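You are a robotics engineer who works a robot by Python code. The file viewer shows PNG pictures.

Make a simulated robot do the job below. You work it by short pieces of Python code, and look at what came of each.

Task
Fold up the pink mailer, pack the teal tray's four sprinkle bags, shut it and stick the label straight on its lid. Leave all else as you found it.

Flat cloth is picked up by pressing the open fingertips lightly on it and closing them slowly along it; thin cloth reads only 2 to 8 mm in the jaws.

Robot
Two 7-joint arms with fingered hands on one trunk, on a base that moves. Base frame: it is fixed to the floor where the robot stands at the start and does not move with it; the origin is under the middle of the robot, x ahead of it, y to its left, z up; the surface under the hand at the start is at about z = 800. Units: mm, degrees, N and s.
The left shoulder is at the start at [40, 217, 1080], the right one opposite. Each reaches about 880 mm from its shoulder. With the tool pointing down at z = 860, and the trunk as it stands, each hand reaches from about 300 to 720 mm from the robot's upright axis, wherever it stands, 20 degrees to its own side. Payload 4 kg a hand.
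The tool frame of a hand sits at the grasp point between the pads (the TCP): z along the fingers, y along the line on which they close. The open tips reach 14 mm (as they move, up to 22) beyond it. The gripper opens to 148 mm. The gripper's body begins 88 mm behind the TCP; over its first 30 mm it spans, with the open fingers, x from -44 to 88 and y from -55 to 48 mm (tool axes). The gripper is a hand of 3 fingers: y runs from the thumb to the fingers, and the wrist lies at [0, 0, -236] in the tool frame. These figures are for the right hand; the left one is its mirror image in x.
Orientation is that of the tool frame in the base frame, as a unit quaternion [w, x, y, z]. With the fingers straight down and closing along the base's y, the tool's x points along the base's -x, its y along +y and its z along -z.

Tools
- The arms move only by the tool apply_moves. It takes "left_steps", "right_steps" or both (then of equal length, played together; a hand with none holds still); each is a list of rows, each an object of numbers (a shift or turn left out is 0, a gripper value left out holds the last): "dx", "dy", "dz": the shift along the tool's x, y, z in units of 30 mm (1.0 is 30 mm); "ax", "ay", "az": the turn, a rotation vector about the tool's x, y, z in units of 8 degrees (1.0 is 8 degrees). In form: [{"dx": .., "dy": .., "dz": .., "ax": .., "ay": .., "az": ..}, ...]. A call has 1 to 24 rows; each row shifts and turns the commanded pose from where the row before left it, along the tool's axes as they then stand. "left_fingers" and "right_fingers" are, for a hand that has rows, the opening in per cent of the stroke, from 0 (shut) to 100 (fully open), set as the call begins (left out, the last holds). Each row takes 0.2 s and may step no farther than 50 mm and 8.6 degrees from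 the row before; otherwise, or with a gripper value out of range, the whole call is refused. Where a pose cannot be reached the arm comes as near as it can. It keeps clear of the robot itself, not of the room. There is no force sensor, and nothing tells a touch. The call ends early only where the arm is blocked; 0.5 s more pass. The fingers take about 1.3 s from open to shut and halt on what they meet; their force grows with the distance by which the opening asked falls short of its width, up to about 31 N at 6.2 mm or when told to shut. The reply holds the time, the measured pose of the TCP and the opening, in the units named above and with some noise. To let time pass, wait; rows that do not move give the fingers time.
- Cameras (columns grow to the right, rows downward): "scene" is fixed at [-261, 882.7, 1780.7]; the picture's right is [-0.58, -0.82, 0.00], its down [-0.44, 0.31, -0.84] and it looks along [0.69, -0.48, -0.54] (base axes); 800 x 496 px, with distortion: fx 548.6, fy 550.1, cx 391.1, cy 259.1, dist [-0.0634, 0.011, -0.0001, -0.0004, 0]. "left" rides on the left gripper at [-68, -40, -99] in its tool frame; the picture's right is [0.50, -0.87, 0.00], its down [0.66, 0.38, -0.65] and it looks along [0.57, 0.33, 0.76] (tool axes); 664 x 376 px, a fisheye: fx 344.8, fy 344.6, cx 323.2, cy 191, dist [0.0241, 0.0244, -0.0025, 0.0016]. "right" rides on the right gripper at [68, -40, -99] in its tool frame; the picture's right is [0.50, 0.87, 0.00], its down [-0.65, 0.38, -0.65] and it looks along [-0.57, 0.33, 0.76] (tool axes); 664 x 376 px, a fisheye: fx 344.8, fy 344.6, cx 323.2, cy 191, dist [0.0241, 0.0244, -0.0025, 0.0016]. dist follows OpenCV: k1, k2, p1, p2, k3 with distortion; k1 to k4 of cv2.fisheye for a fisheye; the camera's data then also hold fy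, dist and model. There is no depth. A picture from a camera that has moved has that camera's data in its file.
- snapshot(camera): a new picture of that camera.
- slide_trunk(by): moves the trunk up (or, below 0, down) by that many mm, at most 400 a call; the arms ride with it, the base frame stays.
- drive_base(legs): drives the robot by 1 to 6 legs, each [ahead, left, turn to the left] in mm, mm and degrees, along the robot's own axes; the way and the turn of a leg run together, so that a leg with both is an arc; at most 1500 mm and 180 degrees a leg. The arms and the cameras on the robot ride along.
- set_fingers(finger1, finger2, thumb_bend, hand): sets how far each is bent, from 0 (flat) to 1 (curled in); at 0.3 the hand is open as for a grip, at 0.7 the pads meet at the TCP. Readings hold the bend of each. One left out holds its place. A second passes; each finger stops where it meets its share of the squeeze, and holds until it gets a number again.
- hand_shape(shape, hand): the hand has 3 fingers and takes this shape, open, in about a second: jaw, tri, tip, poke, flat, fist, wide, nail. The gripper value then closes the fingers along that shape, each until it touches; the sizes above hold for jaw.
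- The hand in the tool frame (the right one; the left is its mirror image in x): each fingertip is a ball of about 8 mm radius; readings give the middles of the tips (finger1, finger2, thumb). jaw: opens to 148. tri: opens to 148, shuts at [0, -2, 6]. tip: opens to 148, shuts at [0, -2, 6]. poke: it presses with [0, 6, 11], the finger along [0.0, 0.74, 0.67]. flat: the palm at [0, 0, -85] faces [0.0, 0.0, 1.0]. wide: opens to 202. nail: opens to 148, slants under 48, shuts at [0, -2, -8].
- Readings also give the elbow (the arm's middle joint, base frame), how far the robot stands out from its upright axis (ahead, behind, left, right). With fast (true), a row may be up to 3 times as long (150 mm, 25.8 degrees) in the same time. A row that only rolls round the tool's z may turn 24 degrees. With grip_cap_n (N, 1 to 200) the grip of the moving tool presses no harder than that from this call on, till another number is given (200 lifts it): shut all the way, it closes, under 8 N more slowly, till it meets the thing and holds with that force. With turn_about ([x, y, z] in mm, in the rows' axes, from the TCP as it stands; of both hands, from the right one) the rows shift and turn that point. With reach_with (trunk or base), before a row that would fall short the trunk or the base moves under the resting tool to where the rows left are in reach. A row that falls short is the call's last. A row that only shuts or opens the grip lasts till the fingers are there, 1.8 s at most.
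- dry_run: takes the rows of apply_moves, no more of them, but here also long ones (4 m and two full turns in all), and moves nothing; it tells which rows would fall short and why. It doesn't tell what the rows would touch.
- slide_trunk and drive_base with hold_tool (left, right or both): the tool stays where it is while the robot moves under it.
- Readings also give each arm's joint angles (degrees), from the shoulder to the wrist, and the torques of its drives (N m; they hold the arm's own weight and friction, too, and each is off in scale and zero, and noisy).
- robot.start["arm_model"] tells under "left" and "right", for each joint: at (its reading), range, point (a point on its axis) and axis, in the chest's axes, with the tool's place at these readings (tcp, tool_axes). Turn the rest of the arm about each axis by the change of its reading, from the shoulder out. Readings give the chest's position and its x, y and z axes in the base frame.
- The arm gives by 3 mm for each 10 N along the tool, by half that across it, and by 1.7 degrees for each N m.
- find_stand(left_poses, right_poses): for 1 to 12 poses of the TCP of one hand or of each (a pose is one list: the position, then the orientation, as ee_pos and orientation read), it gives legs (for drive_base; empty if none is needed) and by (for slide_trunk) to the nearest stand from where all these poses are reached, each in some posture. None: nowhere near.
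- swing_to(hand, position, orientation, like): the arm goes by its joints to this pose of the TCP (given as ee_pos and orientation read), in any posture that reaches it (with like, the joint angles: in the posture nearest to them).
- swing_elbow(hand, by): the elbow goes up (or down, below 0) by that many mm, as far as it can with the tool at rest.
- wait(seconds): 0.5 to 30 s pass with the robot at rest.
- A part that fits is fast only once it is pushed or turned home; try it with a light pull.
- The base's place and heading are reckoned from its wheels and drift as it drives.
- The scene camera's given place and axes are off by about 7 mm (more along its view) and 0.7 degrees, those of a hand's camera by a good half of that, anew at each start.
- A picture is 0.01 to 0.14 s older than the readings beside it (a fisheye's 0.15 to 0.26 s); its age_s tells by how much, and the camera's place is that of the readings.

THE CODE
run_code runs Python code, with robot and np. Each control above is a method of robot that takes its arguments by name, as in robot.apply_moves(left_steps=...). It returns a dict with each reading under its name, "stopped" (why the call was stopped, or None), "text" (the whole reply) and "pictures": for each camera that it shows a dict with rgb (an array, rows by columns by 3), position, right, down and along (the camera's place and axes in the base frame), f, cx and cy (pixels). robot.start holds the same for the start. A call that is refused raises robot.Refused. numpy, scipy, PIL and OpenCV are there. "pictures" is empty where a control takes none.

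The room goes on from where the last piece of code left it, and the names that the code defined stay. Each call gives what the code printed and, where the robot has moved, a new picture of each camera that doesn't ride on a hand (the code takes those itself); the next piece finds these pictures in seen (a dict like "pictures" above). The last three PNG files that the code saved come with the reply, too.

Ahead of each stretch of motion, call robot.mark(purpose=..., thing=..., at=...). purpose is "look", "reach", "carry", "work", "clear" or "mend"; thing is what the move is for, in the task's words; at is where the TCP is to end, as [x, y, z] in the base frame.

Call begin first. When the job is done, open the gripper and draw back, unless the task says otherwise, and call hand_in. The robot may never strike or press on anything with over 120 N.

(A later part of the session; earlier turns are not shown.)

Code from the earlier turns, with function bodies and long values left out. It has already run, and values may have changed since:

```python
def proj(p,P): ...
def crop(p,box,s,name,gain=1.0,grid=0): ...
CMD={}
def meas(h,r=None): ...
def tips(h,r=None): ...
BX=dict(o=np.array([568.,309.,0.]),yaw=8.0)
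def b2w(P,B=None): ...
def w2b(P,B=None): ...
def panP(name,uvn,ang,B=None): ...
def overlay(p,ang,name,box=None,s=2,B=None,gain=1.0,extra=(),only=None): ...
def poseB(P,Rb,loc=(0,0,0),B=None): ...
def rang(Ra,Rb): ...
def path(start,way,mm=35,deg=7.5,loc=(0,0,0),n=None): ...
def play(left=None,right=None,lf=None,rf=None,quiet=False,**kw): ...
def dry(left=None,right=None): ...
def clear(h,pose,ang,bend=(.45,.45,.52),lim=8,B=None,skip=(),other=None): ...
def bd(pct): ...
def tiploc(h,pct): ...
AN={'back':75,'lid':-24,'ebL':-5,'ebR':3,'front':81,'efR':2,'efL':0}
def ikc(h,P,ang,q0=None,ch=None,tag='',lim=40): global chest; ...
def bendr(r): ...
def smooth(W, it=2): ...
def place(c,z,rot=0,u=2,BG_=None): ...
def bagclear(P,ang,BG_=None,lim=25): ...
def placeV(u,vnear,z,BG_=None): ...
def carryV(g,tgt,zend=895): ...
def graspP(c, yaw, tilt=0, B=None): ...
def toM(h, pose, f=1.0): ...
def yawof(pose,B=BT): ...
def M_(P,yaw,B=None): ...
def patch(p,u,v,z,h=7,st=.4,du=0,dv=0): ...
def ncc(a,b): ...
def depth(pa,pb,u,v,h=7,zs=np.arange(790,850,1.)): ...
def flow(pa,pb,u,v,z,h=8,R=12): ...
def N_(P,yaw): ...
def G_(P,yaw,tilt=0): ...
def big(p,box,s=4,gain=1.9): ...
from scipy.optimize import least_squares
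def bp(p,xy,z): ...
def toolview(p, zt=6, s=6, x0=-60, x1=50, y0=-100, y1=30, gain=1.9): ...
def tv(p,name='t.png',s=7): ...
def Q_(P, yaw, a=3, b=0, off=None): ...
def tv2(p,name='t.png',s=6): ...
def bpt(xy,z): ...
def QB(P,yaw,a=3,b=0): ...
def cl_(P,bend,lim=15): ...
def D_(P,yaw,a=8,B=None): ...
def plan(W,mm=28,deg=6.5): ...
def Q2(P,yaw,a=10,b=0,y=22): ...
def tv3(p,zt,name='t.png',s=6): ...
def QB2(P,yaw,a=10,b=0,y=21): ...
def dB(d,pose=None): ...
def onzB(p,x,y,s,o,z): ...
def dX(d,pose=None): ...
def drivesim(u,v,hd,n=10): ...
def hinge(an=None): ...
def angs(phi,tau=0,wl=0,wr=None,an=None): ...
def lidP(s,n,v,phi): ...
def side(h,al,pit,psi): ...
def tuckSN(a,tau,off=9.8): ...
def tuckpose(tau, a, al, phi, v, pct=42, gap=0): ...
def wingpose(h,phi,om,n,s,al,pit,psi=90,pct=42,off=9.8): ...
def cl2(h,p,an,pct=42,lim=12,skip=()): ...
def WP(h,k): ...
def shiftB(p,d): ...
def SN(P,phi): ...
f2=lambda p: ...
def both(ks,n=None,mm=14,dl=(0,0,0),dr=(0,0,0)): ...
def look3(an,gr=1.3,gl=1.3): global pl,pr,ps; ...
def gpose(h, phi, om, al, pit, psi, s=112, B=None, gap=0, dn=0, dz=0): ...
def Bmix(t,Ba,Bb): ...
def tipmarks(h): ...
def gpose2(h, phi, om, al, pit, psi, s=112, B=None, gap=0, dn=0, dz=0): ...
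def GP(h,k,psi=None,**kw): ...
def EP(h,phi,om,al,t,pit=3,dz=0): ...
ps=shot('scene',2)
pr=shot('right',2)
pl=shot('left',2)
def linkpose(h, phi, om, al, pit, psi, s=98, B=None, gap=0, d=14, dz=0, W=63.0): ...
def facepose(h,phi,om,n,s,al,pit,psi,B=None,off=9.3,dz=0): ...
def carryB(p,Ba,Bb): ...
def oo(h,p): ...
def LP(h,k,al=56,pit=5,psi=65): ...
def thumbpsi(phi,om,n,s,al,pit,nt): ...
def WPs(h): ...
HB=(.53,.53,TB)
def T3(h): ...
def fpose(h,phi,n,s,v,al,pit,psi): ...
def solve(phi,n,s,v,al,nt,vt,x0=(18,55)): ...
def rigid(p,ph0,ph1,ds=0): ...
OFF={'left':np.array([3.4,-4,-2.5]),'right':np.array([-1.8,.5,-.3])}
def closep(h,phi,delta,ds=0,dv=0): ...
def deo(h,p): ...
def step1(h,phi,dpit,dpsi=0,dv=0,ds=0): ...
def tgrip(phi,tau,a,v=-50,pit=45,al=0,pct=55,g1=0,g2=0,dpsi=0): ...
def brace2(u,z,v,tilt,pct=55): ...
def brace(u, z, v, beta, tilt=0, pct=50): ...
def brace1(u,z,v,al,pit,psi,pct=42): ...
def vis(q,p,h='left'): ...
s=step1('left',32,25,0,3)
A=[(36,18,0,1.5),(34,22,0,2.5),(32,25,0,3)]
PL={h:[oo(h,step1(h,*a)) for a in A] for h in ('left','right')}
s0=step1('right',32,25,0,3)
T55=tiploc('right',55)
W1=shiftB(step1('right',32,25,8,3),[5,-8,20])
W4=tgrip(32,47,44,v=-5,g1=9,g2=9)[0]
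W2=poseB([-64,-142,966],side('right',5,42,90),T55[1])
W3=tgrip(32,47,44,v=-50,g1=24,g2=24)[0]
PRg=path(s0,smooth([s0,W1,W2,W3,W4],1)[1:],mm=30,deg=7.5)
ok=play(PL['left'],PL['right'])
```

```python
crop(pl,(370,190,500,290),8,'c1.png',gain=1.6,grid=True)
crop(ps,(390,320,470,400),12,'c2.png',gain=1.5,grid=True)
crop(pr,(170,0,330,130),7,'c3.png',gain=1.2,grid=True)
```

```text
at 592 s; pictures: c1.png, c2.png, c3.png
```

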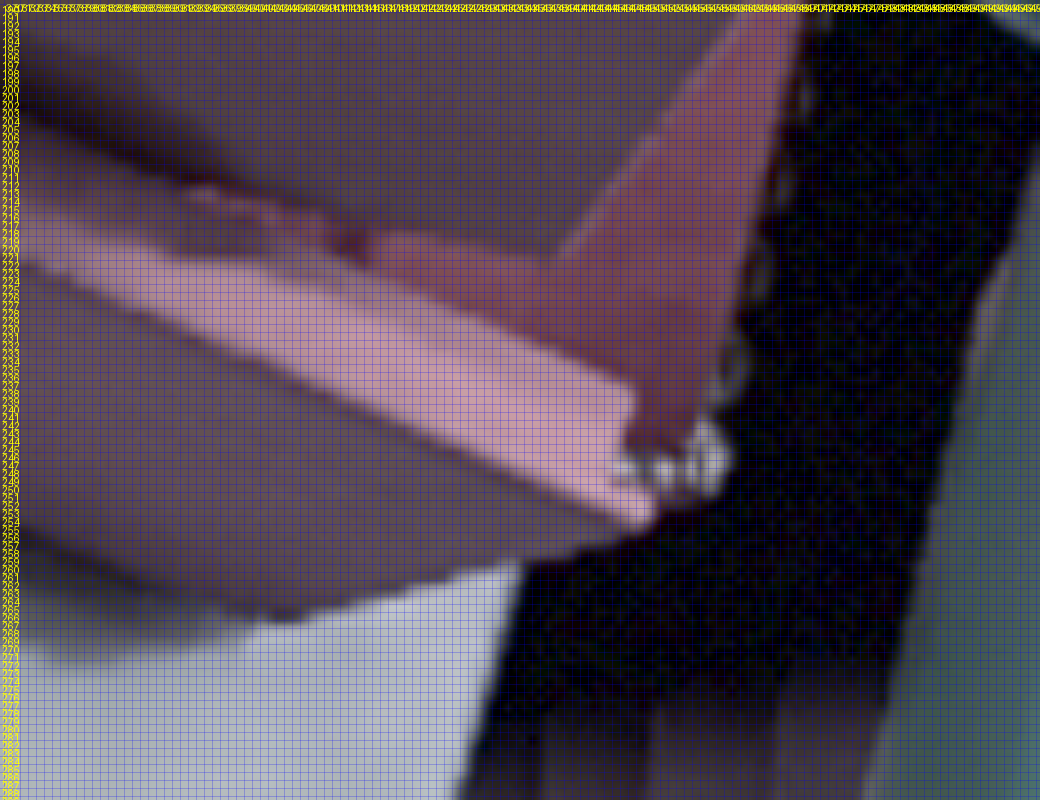

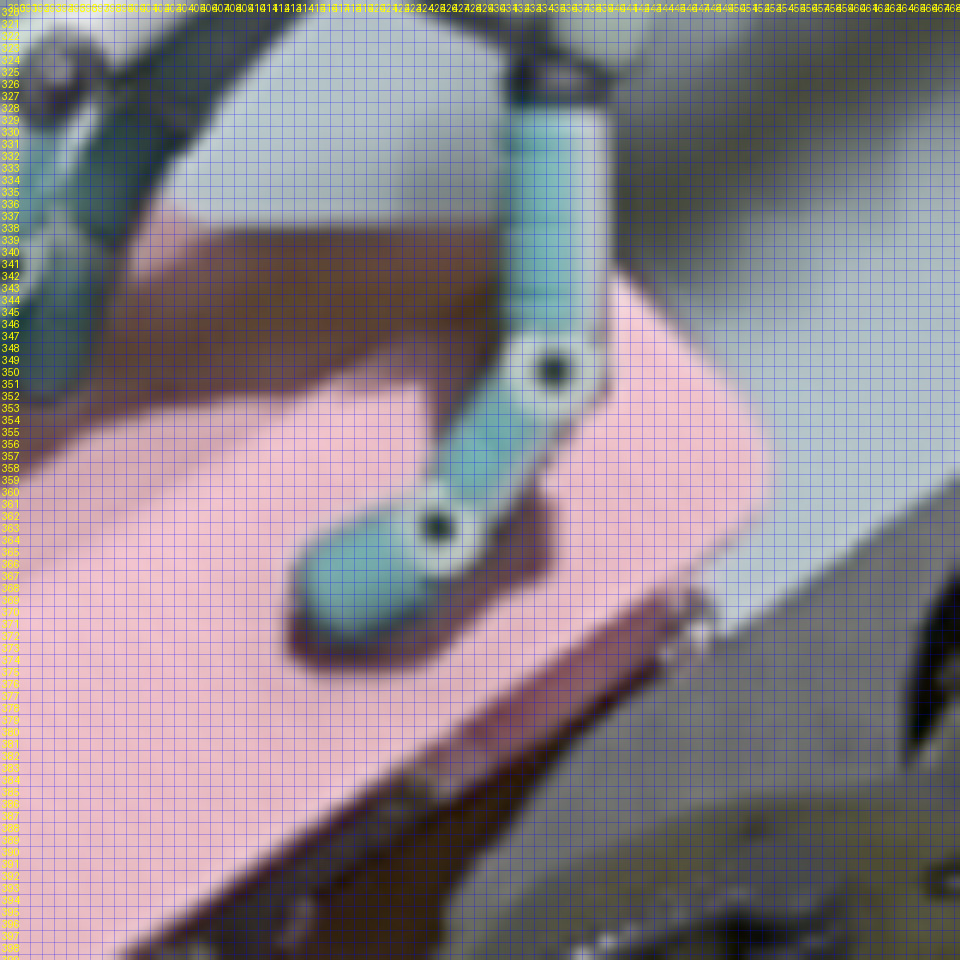

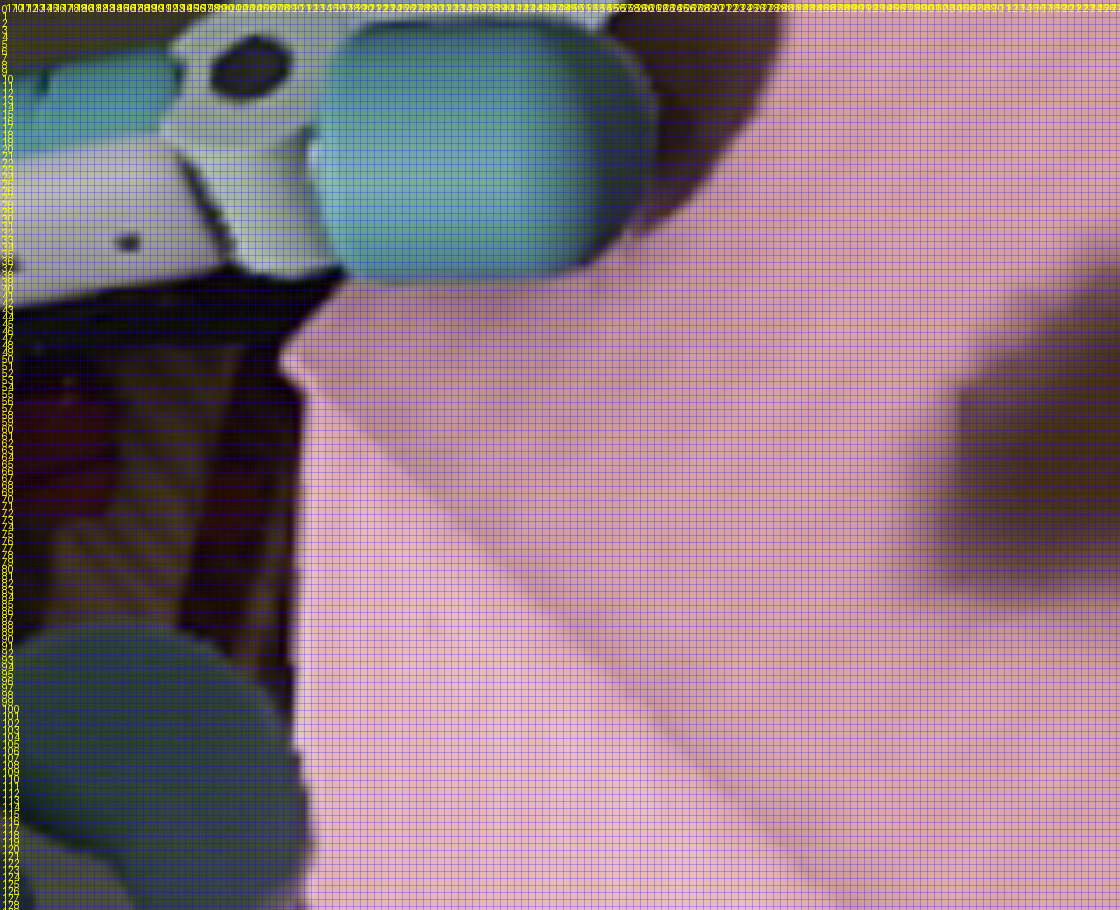

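```python
def efit(pts,eds,ang,free,B=None,sp=(10,10,3),sg=30):
    B=dict(B or BX);a0=np.array([ang.get(k,0) for k in free],float)
    def un(x):
        an=dict(ang);an.update({k:v for k,v in zip(free,a0+x[3:])})
        return dict(o=b2w([x[0],x[1],0],B),yaw=B['yaw']+x[2],z=B['z']),an
    def raw(x):
        Bn,an=un(x);o=[]
        for p,n,ab,xy,s,og in pts:o+=list(proj(p,b2w(panP(n,[ab],an,Bn),Bn))[0]-(np.array(xy)/s-.5+og))
        for p,n,a,b,xy,s,og in eds:
            E=b2w(panP(n,[a,b],an,Bn),Bn);Q=proj(p,np.linspace(E[0],E[1],80));x_=np.array(xy)/s-.5+og
            i=min(int(np.argmin(np.linalg.norm(Q-x_,axis=1))),78);d=Q[i+1]-Q[i];d/=np.linalg.norm(d)
            o.append(d[0]*(x_-Q[i])[1]-d[1]*(x_-Q[i])[0])
        return np.array(o)
    s_=np.r_[sp,[sg]*len(free)]
    x=least_squares(lambda x:np.r_[raw(x),x/s_],np.zeros(3+len(free)),loss='soft_l1',f_scale=1.5).x;Bn,an=un(x)
    print(np.round(x[:3],1),{k:round(float(an[k]),1) for k in free},'phi %.1f'%(180-an['back']-an['lid']),raw(x).round(1).tolist());return Bn,an
z0=np.array([0,0]);oS=np.array([260,240])
pts=[(pr,'lid',(308.5,113),(285,360),7,np.array([170,0])),(pl,'oL',(-81,197.5),(648,525),8,np.array([370,190])),(pl,'oL',(-81,124.5),(295,622),8,np.array([370,190])),
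 (pl,'wL',(279,176),(553,260),8,np.array([370,190])),(ps,'tuck',(308.5,108),(628,880),6,oS),(ps,'front',(-153.5,-120),(700,630),12,np.array([390,320])),(ps,'front',(-153.5,120),(665,1113),6,oS)]
eds=[(pr,'lid',(308.5,-113),(308.5,113),(860,900),7,np.array([170,0]))]+[(pr,'tuck',(378,-88),(378,88),xy,2,z0) for xy in [(560,445),(680,585),(810,745)]]+\
 [(pr,'lid',(152.5,-113),(152.5,113),xy,2,z0) for xy in [(1250,28),(1320,80)]]+[(pl,'lid',(152.5,-113),(152.5,113),xy,2,z0) for xy in [(588,3),(470,175)]]+\
 [(pl,'tuck',(378,-88),(378,88),xy,2,z0) for xy in [(1187,300),(1178,140)]]+[(pl,'oL',(-81,197.5),(81,197.5),xy,2,z0) for xy in [(420,298),(600,385)]]+\
 [(ps,'tuck',(378,-88),(378,88),xy,12,np.array([390,320])) for xy in [(120,955),(660,590)]]+[(ps,'lid',(152.5,-113),(308.5,-113),(350,225),12,np.array([390,320]))]
B4,A4=efit(pts,eds,angs(32,47,90),['lid','tuck','back','wL','front'])
overlay(ps,A4,'os.png',(260,240,470,440),6,B=B4);overlay(pr,A4,'or.png',(0,0,664,376),2,B=B4,gain=1.3);overlay(pl,A4,'ol.png',(0,0,664,376),2,B=B4,gain=1.3);
```

```text
[-5.1 -3.1 -2.3] {'lid': 55.1, 'tuck': 48.1, 'back': 91.3, 'wL': 88.0, 'front': 89.5} phi 33.6 [1.5, -1.3, 0.2, 1.1, -2.6, 2.0, 2.5, 0.4, 0.1, -0.9, 1.7, -1.2, -0.5, 0.0, 2.9, 0.8, 1.7, -2.9, -2.8, -0.8, 1.7, -0.7, -0.0, -0.2, -0.2, -2.8, 1.6, 1.6, -0.0]
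at 592 s; pictures: os.png, or.png, ol.png
```

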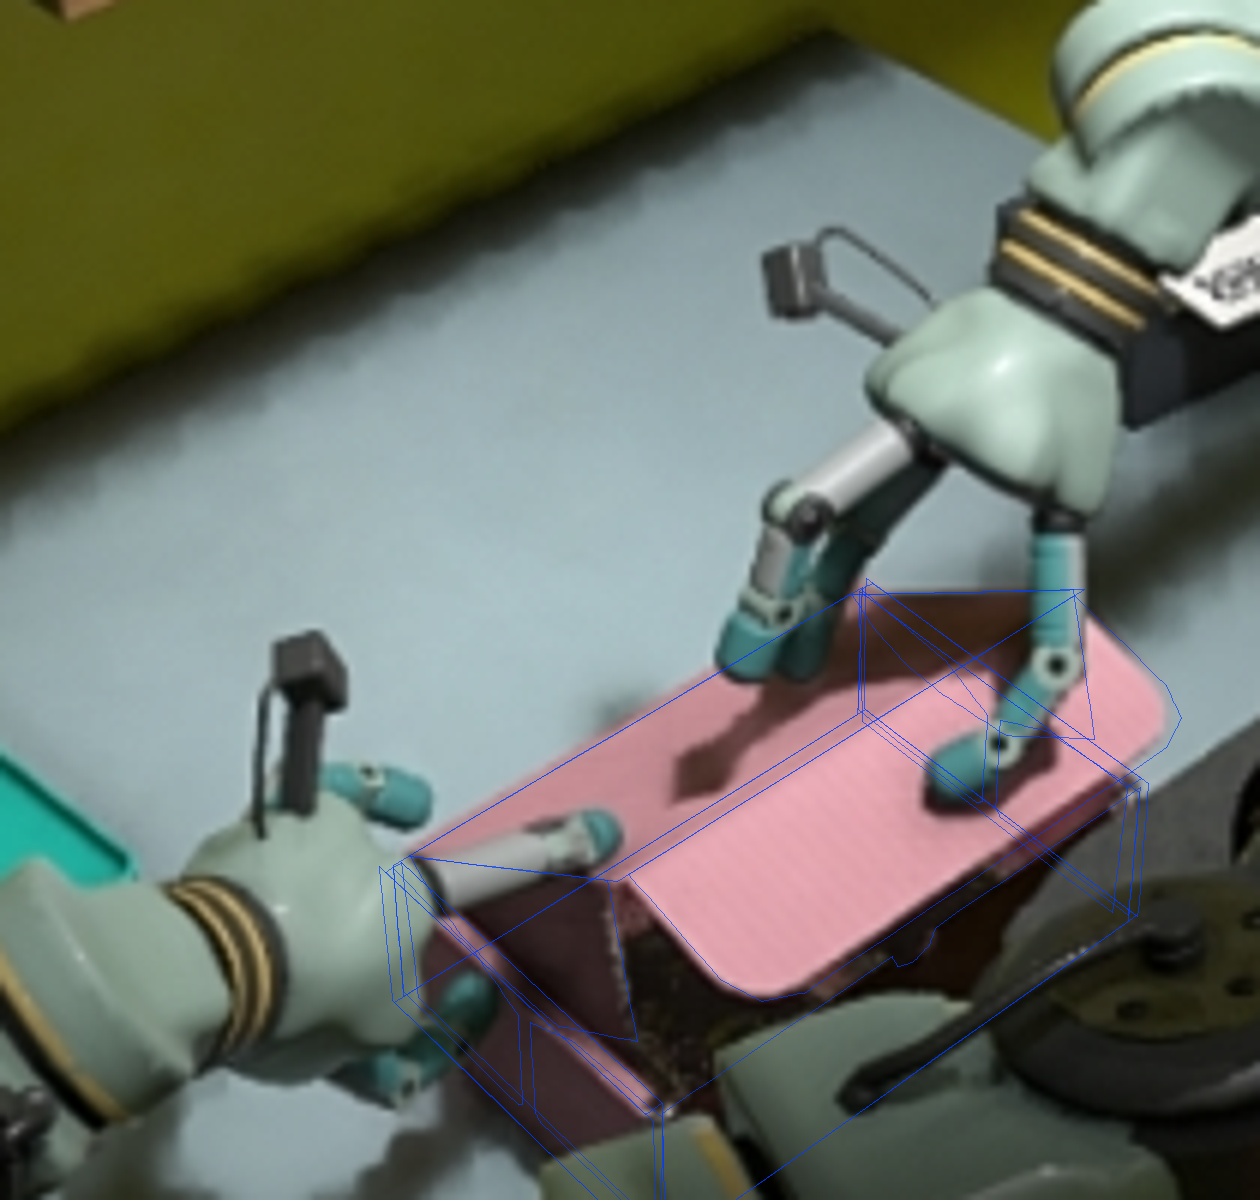

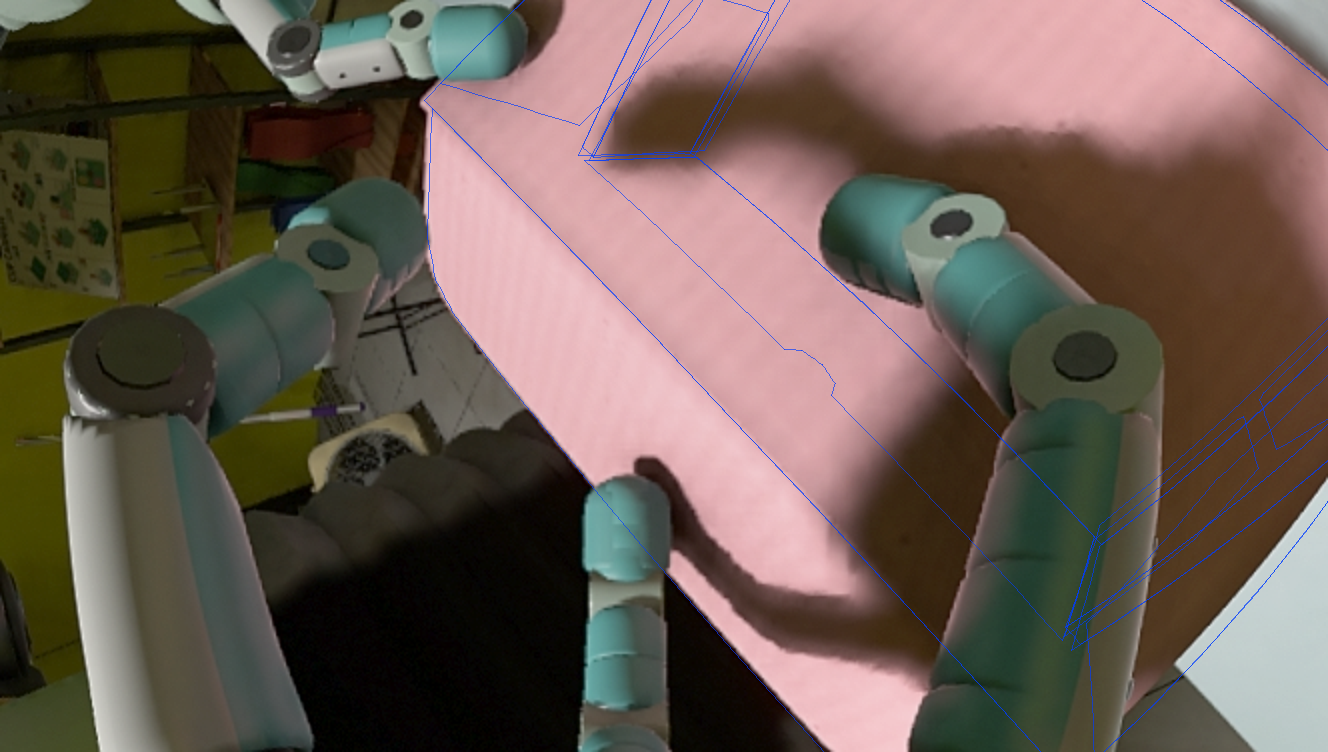

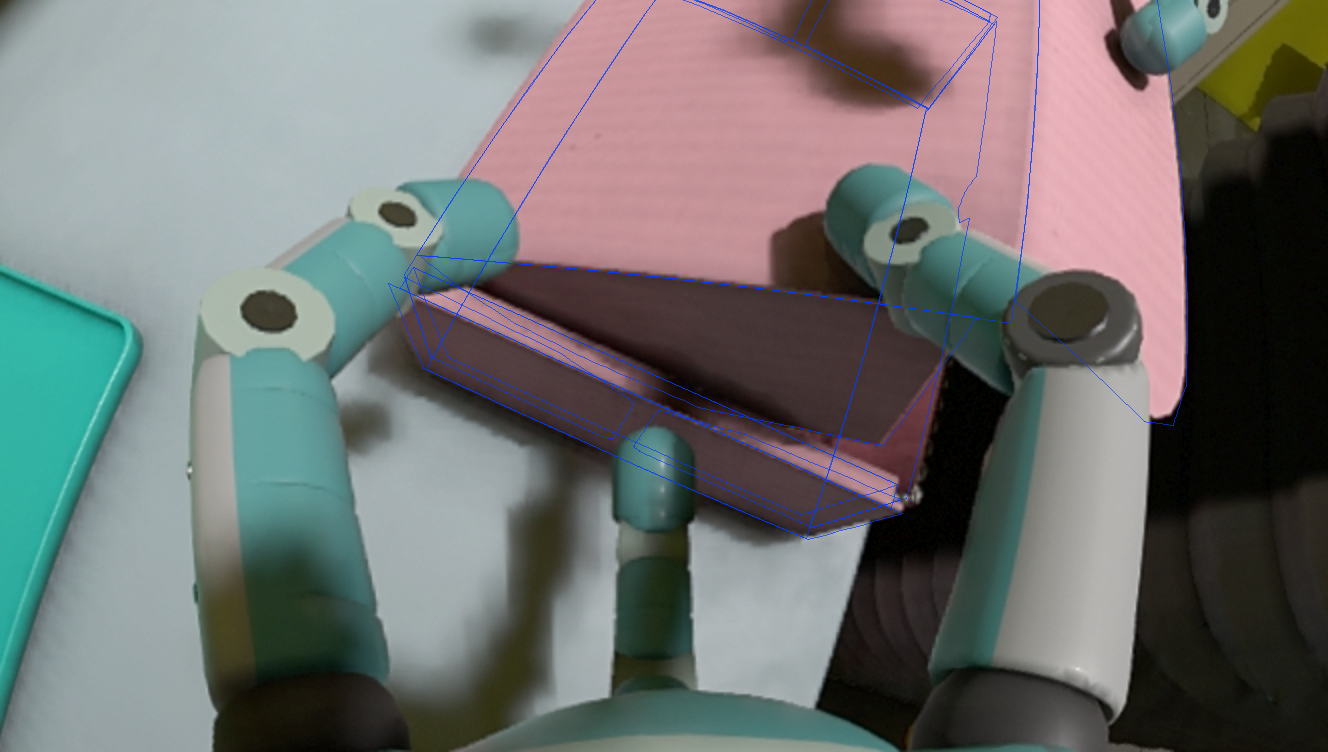

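```python
Bn=Bmix(.8,BX,B4);BX.update(Bn);AN['back']=91.0;AN['front']=89.
print(hinge(),[SN(w2b(t),33.3).round(1) for t in tips('left')],[SN(w2b(t),33.3).round(1) for t in tips('right')])
OFF['right']=np.array([-3.2,.3,.4]);OFF['left']=np.array([3.,-2,-2.])
G0=tgrip(32.3,50,44,v=-3)[0]
PR=[oo('right',p) for p in path(meas('right'),[G0],mm=5)]
HL=(.53,.52,.49)
T42=tiploc('left',42)
sL=meas('left')
L1=shiftB(sL,[14,3,16])
L2=poseB([62,135,912],side('left',4,35,128),T42[1])
L3=brace1(106,70,892,-8,35,125)
L4=brace1(101,0,864,-8,35,125)
L5=brace1(93,-8,862,-8,35,125)
PLb=path(sL,smooth([sL,L1,L2,L3,L4],1)[1:],mm=32)+[L5]
for p in PLb: print(w2b(p[0]+T42@p[1].T).round().tolist(),clear('left',p,angs(32.3,50,90),HL,lim=12,other=G0+(bd(55),)))
print(len(PR),clear('right',G0,angs(32.3,50,90),bd(55),lim=12,other=sL+(HL,)))
ikc('left',PLb,angs(32,50,90));
```

```text
[ 78.7   0.  873.3] [array([ 64. , -32.5, 131.5]), array([ 79.5,  34.1, 143.9]), array([128.8,  -8.3, 101.7])] [array([116.8, -20.3, -11.2]), array([190.9,  19.2,  -4.9]), array([175.3, -47.2,  44.2])]
[[69.0, 130.0, 950.0], [18.0, 145.0, 907.0], [6.0, 107.0, 962.0]] {}
[[99.0, 121.0, 948.0], [46.0, 139.0, 911.0], [37.0, 100.0, 966.0]] {}
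[[105.0, 138.0, 926.0], [51.0, 157.0, 889.0], [43.0, 118.0, 944.0]] {}
[[108.0, 159.0, 902.0], [54.0, 178.0, 866.0], [45.0, 139.0, 921.0]] {}
[[110.0, 179.0, 878.0], [56.0, 199.0, 842.0], [48.0, 160.0, 897.0]] {}
[[113.0, 200.0, 854.0], [59.0, 220.0, 819.0], [51.0, 181.0, 874.0]] {'f22~table': 9, 'f2T~table': 10}
[[116.0, 220.0, 830.0], [62.0, 241.0, 795.0], [54.0, 202.0, 850.0]] {'f21~table': -9, 'f22~table': -10, 'f2T~table': -8}
[[119.0, 240.0, 807.0], [65.0, 262.0, 772.0], [57.0, 223.0, 827.0]] {'f12~table': 2, 'f1T~table': -1, 'f20~table': -11, 'f21~table': -11, 'f22~table': -9, 'f2T~table': -3}
[[122.0, 261.0, 783.0], [67.0, 282.0, 748.0], [59.0, 244.0, 803.0]] {'f10~table': 11, 'f11~table': -9, 'f12~table': -10, 'f1T~table': -8, 'f20~table': -11, 'f21~table': 2, 'palm~table': -1, 'th2~table': 5, 'thT~table': 1}
[[124.0, 281.0, 759.0], [70.0, 303.0, 725.0], [62.0, 265.0, 780.0]] {'f10~table': -11, 'f11~table': -11, 'f12~table': -7, 'f1T~table': 8, 'palm~table': -13, 'f20~table': -11, 'th1~table': -1, 'th2~table': -10, 'thT~table': -8}
[[127.0, 302.0, 735.0], [73.0, 324.0, 702.0], [65.0, 286.0, 757.0]] {'f10~table': -11, 'f11~table': -2, 'palm~table': -11, 'th0~table': -7, 'th1~table': -11, 'th2~table': -10, 'thT~table': 5}
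[[128.0, 322.0, 712.0], [74.0, 345.0, 678.0], [66.0, 307.0, 733.0]] {'f10~table': 7, 'palm~table': -1, 'th0~table': -11, 'th1~table': -11, 'th2~table': 10}
[[130.0, 343.0, 688.0], [75.0, 366.0, 655.0], [67.0, 328.0, 710.0]] {'th0~table': 7, 'th1~table': 11, 'cam~table': -3}
[[131.0, 364.0, 665.0], [77.0, 388.0, 631.0], [68.0, 349.0, 686.0]] {'cam~table': 10}
[[132.0, 385.0, 641.0], [78.0, 409.0, 608.0], [69.0, 370.0, 663.0]] {}
[[133.0, 406.0, 617.0], [79.0, 430.0, 584.0], [71.0, 391.0, 639.0]] {}
[[134.0, 427.0, 594.0], [80.0, 451.0, 561.0], [72.0, 412.0, 616.0]] {}
[[135.0, 447.0, 570.0], [82.0, 472.0, 537.0], [73.0, 433.0, 592.0]] {}
[[136.0, 468.0, 547.0], [83.0, 493.0, 514.0], [74.0, 455.0, 569.0]] {}
[[138.0, 489.0, 523.0], [84.0, 514.0, 490.0], [75.0, 476.0, 545.0]] {}
[[139.0, 510.0, 500.0], [85.0, 535.0, 467.0], [76.0, 497.0, 522.0]] {}
[[140.0, 531.0, 476.0], [86.0, 556.0, 444.0], [77.0, 518.0, 499.0]] {}
[[141.0, 551.0, 453.0], [88.0, 577.0, 420.0], [78.0, 539.0, 475.0]] {}
[[142.0, 572.0, 429.0], [89.0, 598.0, 397.0], [79.0, 560.0, 452.0]] {}
[[143.0, 593.0, 406.0], [90.0, 619.0, 373.0], [80.0, 581.0, 428.0]] {}
[[144.0, 614.0, 382.0], [91.0, 641.0, 350.0], [82.0, 603.0, 405.0]] {}
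[[145.0, 635.0, 359.0], [93.0, 662.0, 326.0], [83.0, 624.0, 381.0]] {}
[[147.0, 656.0, 335.0], [94.0, 683.0, 303.0], [84.0, 645.0, 358.0]] {}
[[148.0, 676.0, 312.0], [95.0, 704.0, 279.0], [85.0, 666.0, 334.0]] {}
[[149.0, 696.0, 287.0], [96.0, 723.0, 255.0], [86.0, 686.0, 310.0]] {}
[[150.0, 715.0, 262.0], [97.0, 743.0, 230.0], [87.0, 705.0, 285.0]] {}
[[151.0, 735.0, 238.0], [98.0, 763.0, 205.0], [88.0, 725.0, 261.0]] {}
[[152.0, 754.0, 213.0], [99.0, 783.0, 181.0], [89.0, 745.0, 236.0]] {}
[[153.0, 774.0, 188.0], [100.0, 802.0, 156.0], [90.0, 765.0, 211.0]] {}
[[153.0, 793.0, 163.0], [101.0, 822.0, 131.0], [91.0, 784.0, 187.0]] {}
[[154.0, 812.0, 139.0], [102.0, 842.0, 107.0], [91.0, 804.0, 162.0]] {}
[[155.0, 832.0, 114.0], [103.0, 861.0, 82.0], [92.0, 824.0, 137.0]] {}
[[156.0, 851.0, 89.0], [105.0, 881.0, 57.0], [93.0, 844.0, 113.0]] {}
[[155.0, 846.0, 61.0], [103.0, 876.0, 29.0], [92.0, 838.0, 84.0]] {}
[[153.0, 834.0, 32.0], [101.0, 864.0, 0.0], [90.0, 827.0, 55.0]] {}
[[145.0, 832.0, 24.0], [93.0, 862.0, -8.0], [82.0, 825.0, 47.0]] {}
3 {'f12~lid': 3, 'f1T~lid': 0, 'f22~tuck': 3, 'f2T~tuck': 0}
 left 41 worst 1024.1 marg 1 q4 4..114 [  45.   48.  -42.    4.  -72.  106. -171.] elb [-188.  454. 1019.] {}
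at 592 s; pictures: none, as the robot has not moved
```

```python
L3=brace1(106,892,70,-8,35,125)
L4=brace1(101,864,0,-8,35,125)
L5=brace1(92,862,-10,-8,35,125)
PLb=path(sL,smooth([sL,L1,L2,L3,L4],1)[1:],mm=32)+[L5]
for p in PLb: print(w2b(p[0]+T42@p[1].T).round().tolist(),clear('left',p,angs(32.3,50,90),HL,lim=12,other=G0+(bd(55),)))
ikc('left',PLb,angs(32,50,90));
```

```text
[[66.0, 131.0, 950.0], [16.0, 145.0, 907.0], [4.0, 107.0, 962.0]] {}
[[95.0, 122.0, 948.0], [42.0, 139.0, 910.0], [33.0, 101.0, 965.0]] {}
[[119.0, 104.0, 943.0], [65.0, 125.0, 908.0], [57.0, 86.0, 963.0]] {}
[[136.0, 80.0, 936.0], [83.0, 104.0, 903.0], [74.0, 66.0, 958.0]] {}
[[149.0, 53.0, 927.0], [97.0, 81.0, 895.0], [86.0, 43.0, 950.0]] {}
[[156.0, 25.0, 917.0], [104.0, 54.0, 886.0], [93.0, 17.0, 941.0]] {}
[[155.0, -3.0, 907.0], [103.0, 27.0, 875.0], [92.0, -10.0, 930.0]] {'f21~back': 12, 'f22~back': 11, 'f21~lid': 12, 'f22~lid': 11}
[[153.0, -30.0, 896.0], [101.0, -0.0, 864.0], [90.0, -37.0, 919.0]] {'f21~back': 8, 'f22~back': 9, 'f21~lid': 9, 'f22~lid': 10}
[[144.0, -40.0, 894.0], [92.0, -10.0, 862.0], [81.0, -47.0, 917.0]] {'f20~back': 12, 'f21~back': -1, 'f22~back': 0, 'f2T~back': 3, 'f20~lid': 12, 'f21~lid': 0, 'f22~lid': 3, 'f2T~lid': 9}
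 left 9 worst 0.0 marg 30 q4 74..114 [  64.   28.  -74.   77.  -82.   69. -122.] elb [ -80.  343. 1050.] {}
at 592 s; pictures: none, as the robot has not moved
```

```python
robot.mark(purpose='reach',thing="pink mailer's lid and tuck flap",at=PR[-1][0].round().tolist())
ok=play(None,PR)
if ok:
    PLc=[oo('left',p) for p in PLb[:-1]]
    robot.mark(purpose='reach',thing="pink mailer's back wall (brace)",at=oo('left',L5)[0].round().tolist())
    play(PLc,None)
look3(angs(32.3,50,90))
print(w2b(tips('left')).round(1),[SN(w2b(t),32.3).round(1) for t in tips('right')])
```

```text
right tcp_b [-52.8   5.4 968.9] err [ 2.9 -0.2 -0.4] rot 0.4 q [86.6, 38.7, -96.3, 129.2, -111.5, 46.8, -1.7] open 81.0
left tcp_b [112.8 -18.1 894.7] err [-5.4  1.5  0.2] rot 0.1 q [75.2, 29.3, -93.5, 76.0, -60.8, 58.0, -127.7] open 64.2
[0.53, 0.52, 0.46] [0.48, 0.48, 0.48]
[[150.4 -30.3 893.9]
 [ 97.9  -0.4 859.5]
 [ 79.1 -43.4 926.4]] [array([116.7,  -9.9, -11.5]), array([190.8,  29.4,  -4.3]), array([172.3, -39.2,  44. ])]
at 595 s; pictures: scene, os.png, or.png, ol.png
```

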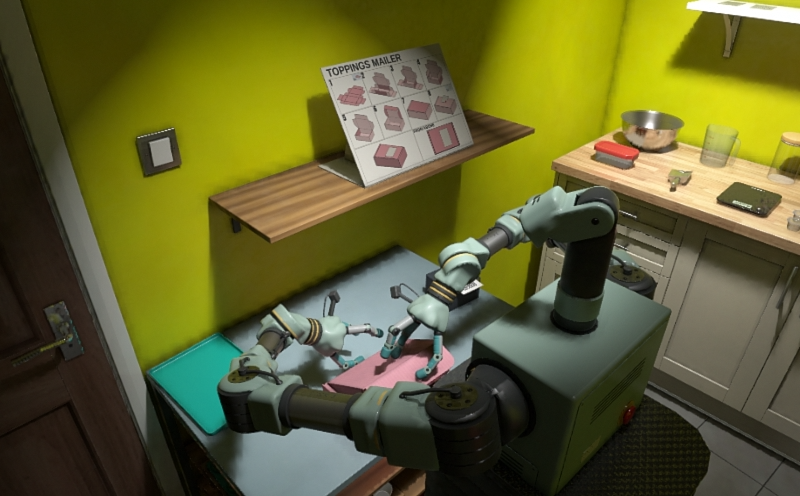

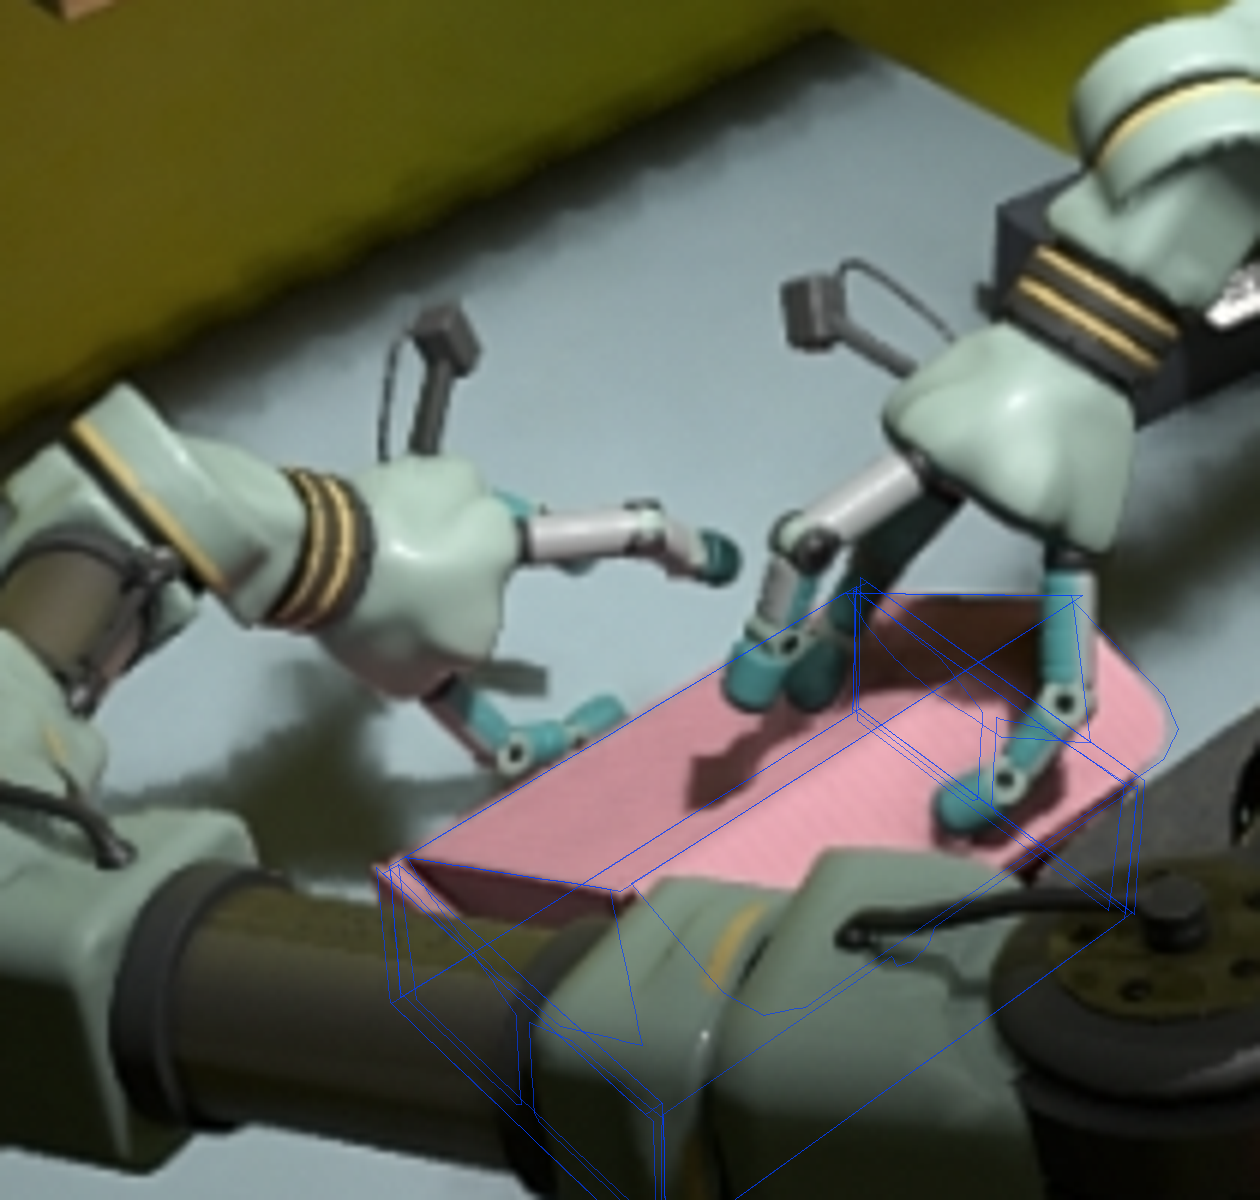

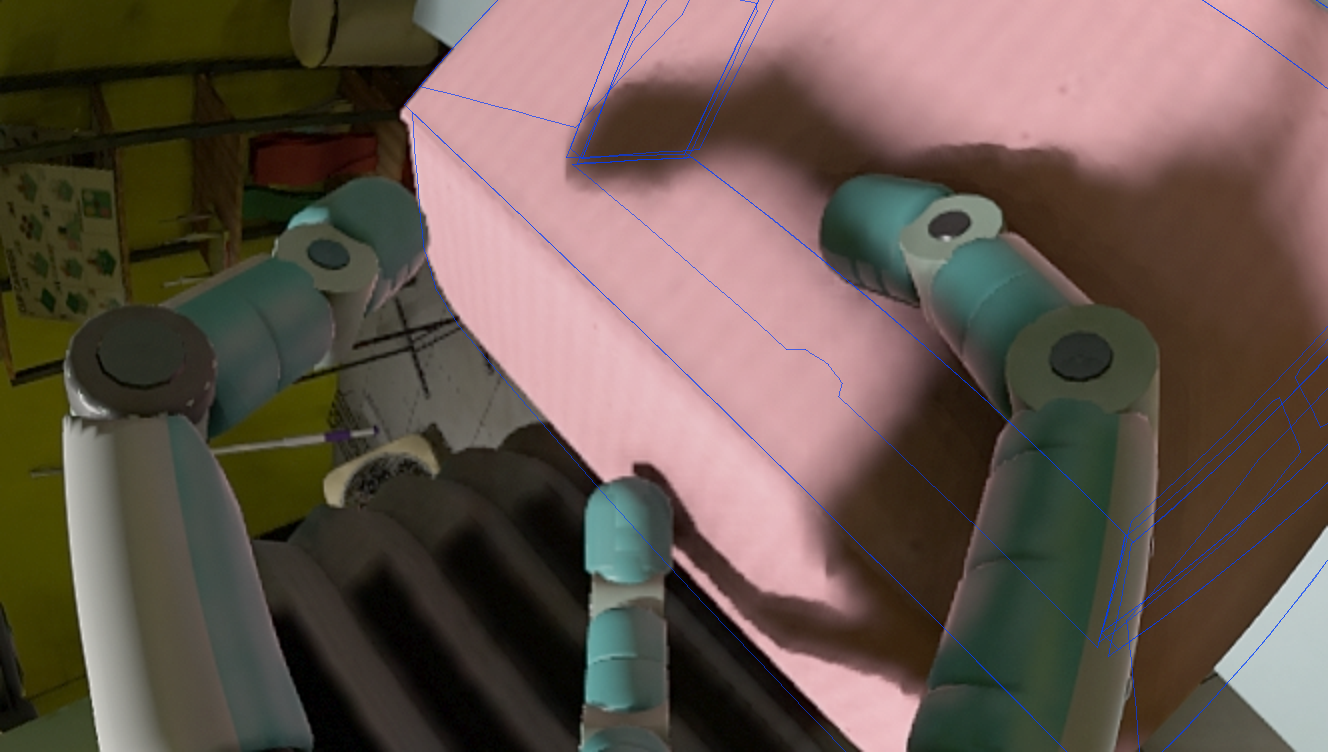

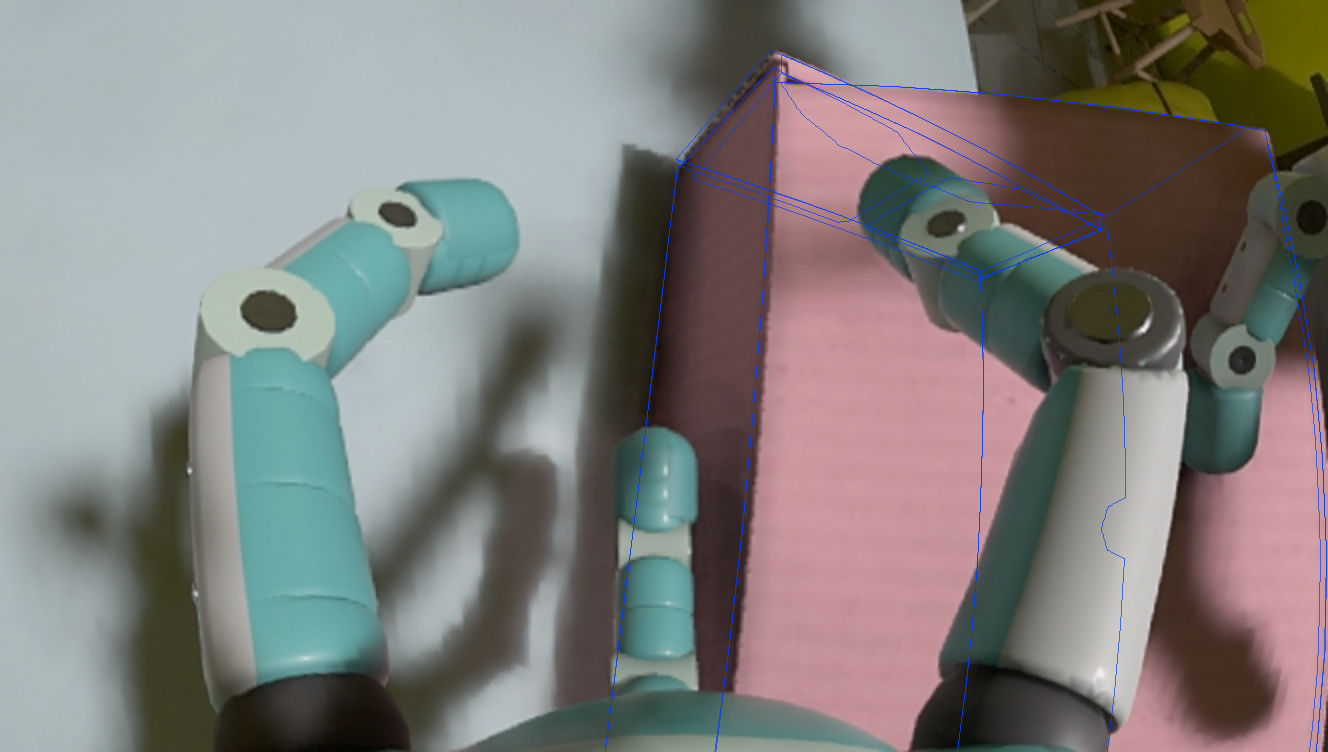

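```python
mL=meas('left')
print(clear('left',mL,angs(32.3,50,90),(.53,.52,.46),lim=12),clear('left',shiftB(mL,[-6.5,-6,1.5]),angs(32.3,50,90),(.53,.52,.46),lim=6))
PLc=[shiftB(CMD['left'],[-4,-4,1]),shiftB(CMD['left'],[-6.5,-6,1.5])]
robot.mark(purpose='reach',thing="pink mailer's back wall (brace)",at=PLc[-1][0].round().tolist())
play(PLc,None)
seq=[(32.3,56,44.3),(32.2,63,44),(32.1,70,43.5),(32,77,43),(31.8,84,42.5),(31.5,91,42),(31.2,98,41.5),(31,105,41)]
PR=[oo('right',tgrip(*a,v=-3,g1=.7)[0]) for a in seq]
robot.mark(purpose='work',thing="pink mailer's tuck flap",at=PR[-1][0].round().tolist())
play(None,PR)
look3(angs(31,105,90))
print(w2b(tips('left')).round(1),[SN(w2b(t),31).round(1) for t in tips('right')],w2b(tips('right')).round(1))
```

```text
{'f21~back': 6, 'f22~back': 7, 'f2T~back': 10, 'f21~lid': 6, 'f22~lid': 9} {'f21~back': -1, 'f22~back': 0, 'f2T~back': 3, 'f21~lid': 0, 'f22~lid': 2}
left tcp_b [108.9 -24.1 898.2] err [-2.8  1.5  2.2] rot 0.1 q [75.4, 29.4, -93.7, 77.6, -61.1, 56.7, -126.0] open 64.2
right tcp_b [-37.2  15.7 943.2] err [ 4.2  0.3 -0.6] rot 0.7 q [85.5, 35.9, -100.8, 124.1, -111.3, 42.1, -21.6] open 82.2
[0.53, 0.52, 0.46] [0.48, 0.47, 0.48]
[[146.7 -36.2 897.9]
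 [ 96.7  -6.2 863.6]
 [ 75.3 -49.  930.1]] [array([88. , -9.9,  8.1]), array([156.3,  41.9,  -2.4]), array([158.2, -20.9,  54.6])] [[  8.4   8.1 927.1]
 [-76.8  -2.4 917.9]
 [-46.1  54.6 972.7]]
at 598 s; pictures: scene, os.png, or.png, ol.png
```

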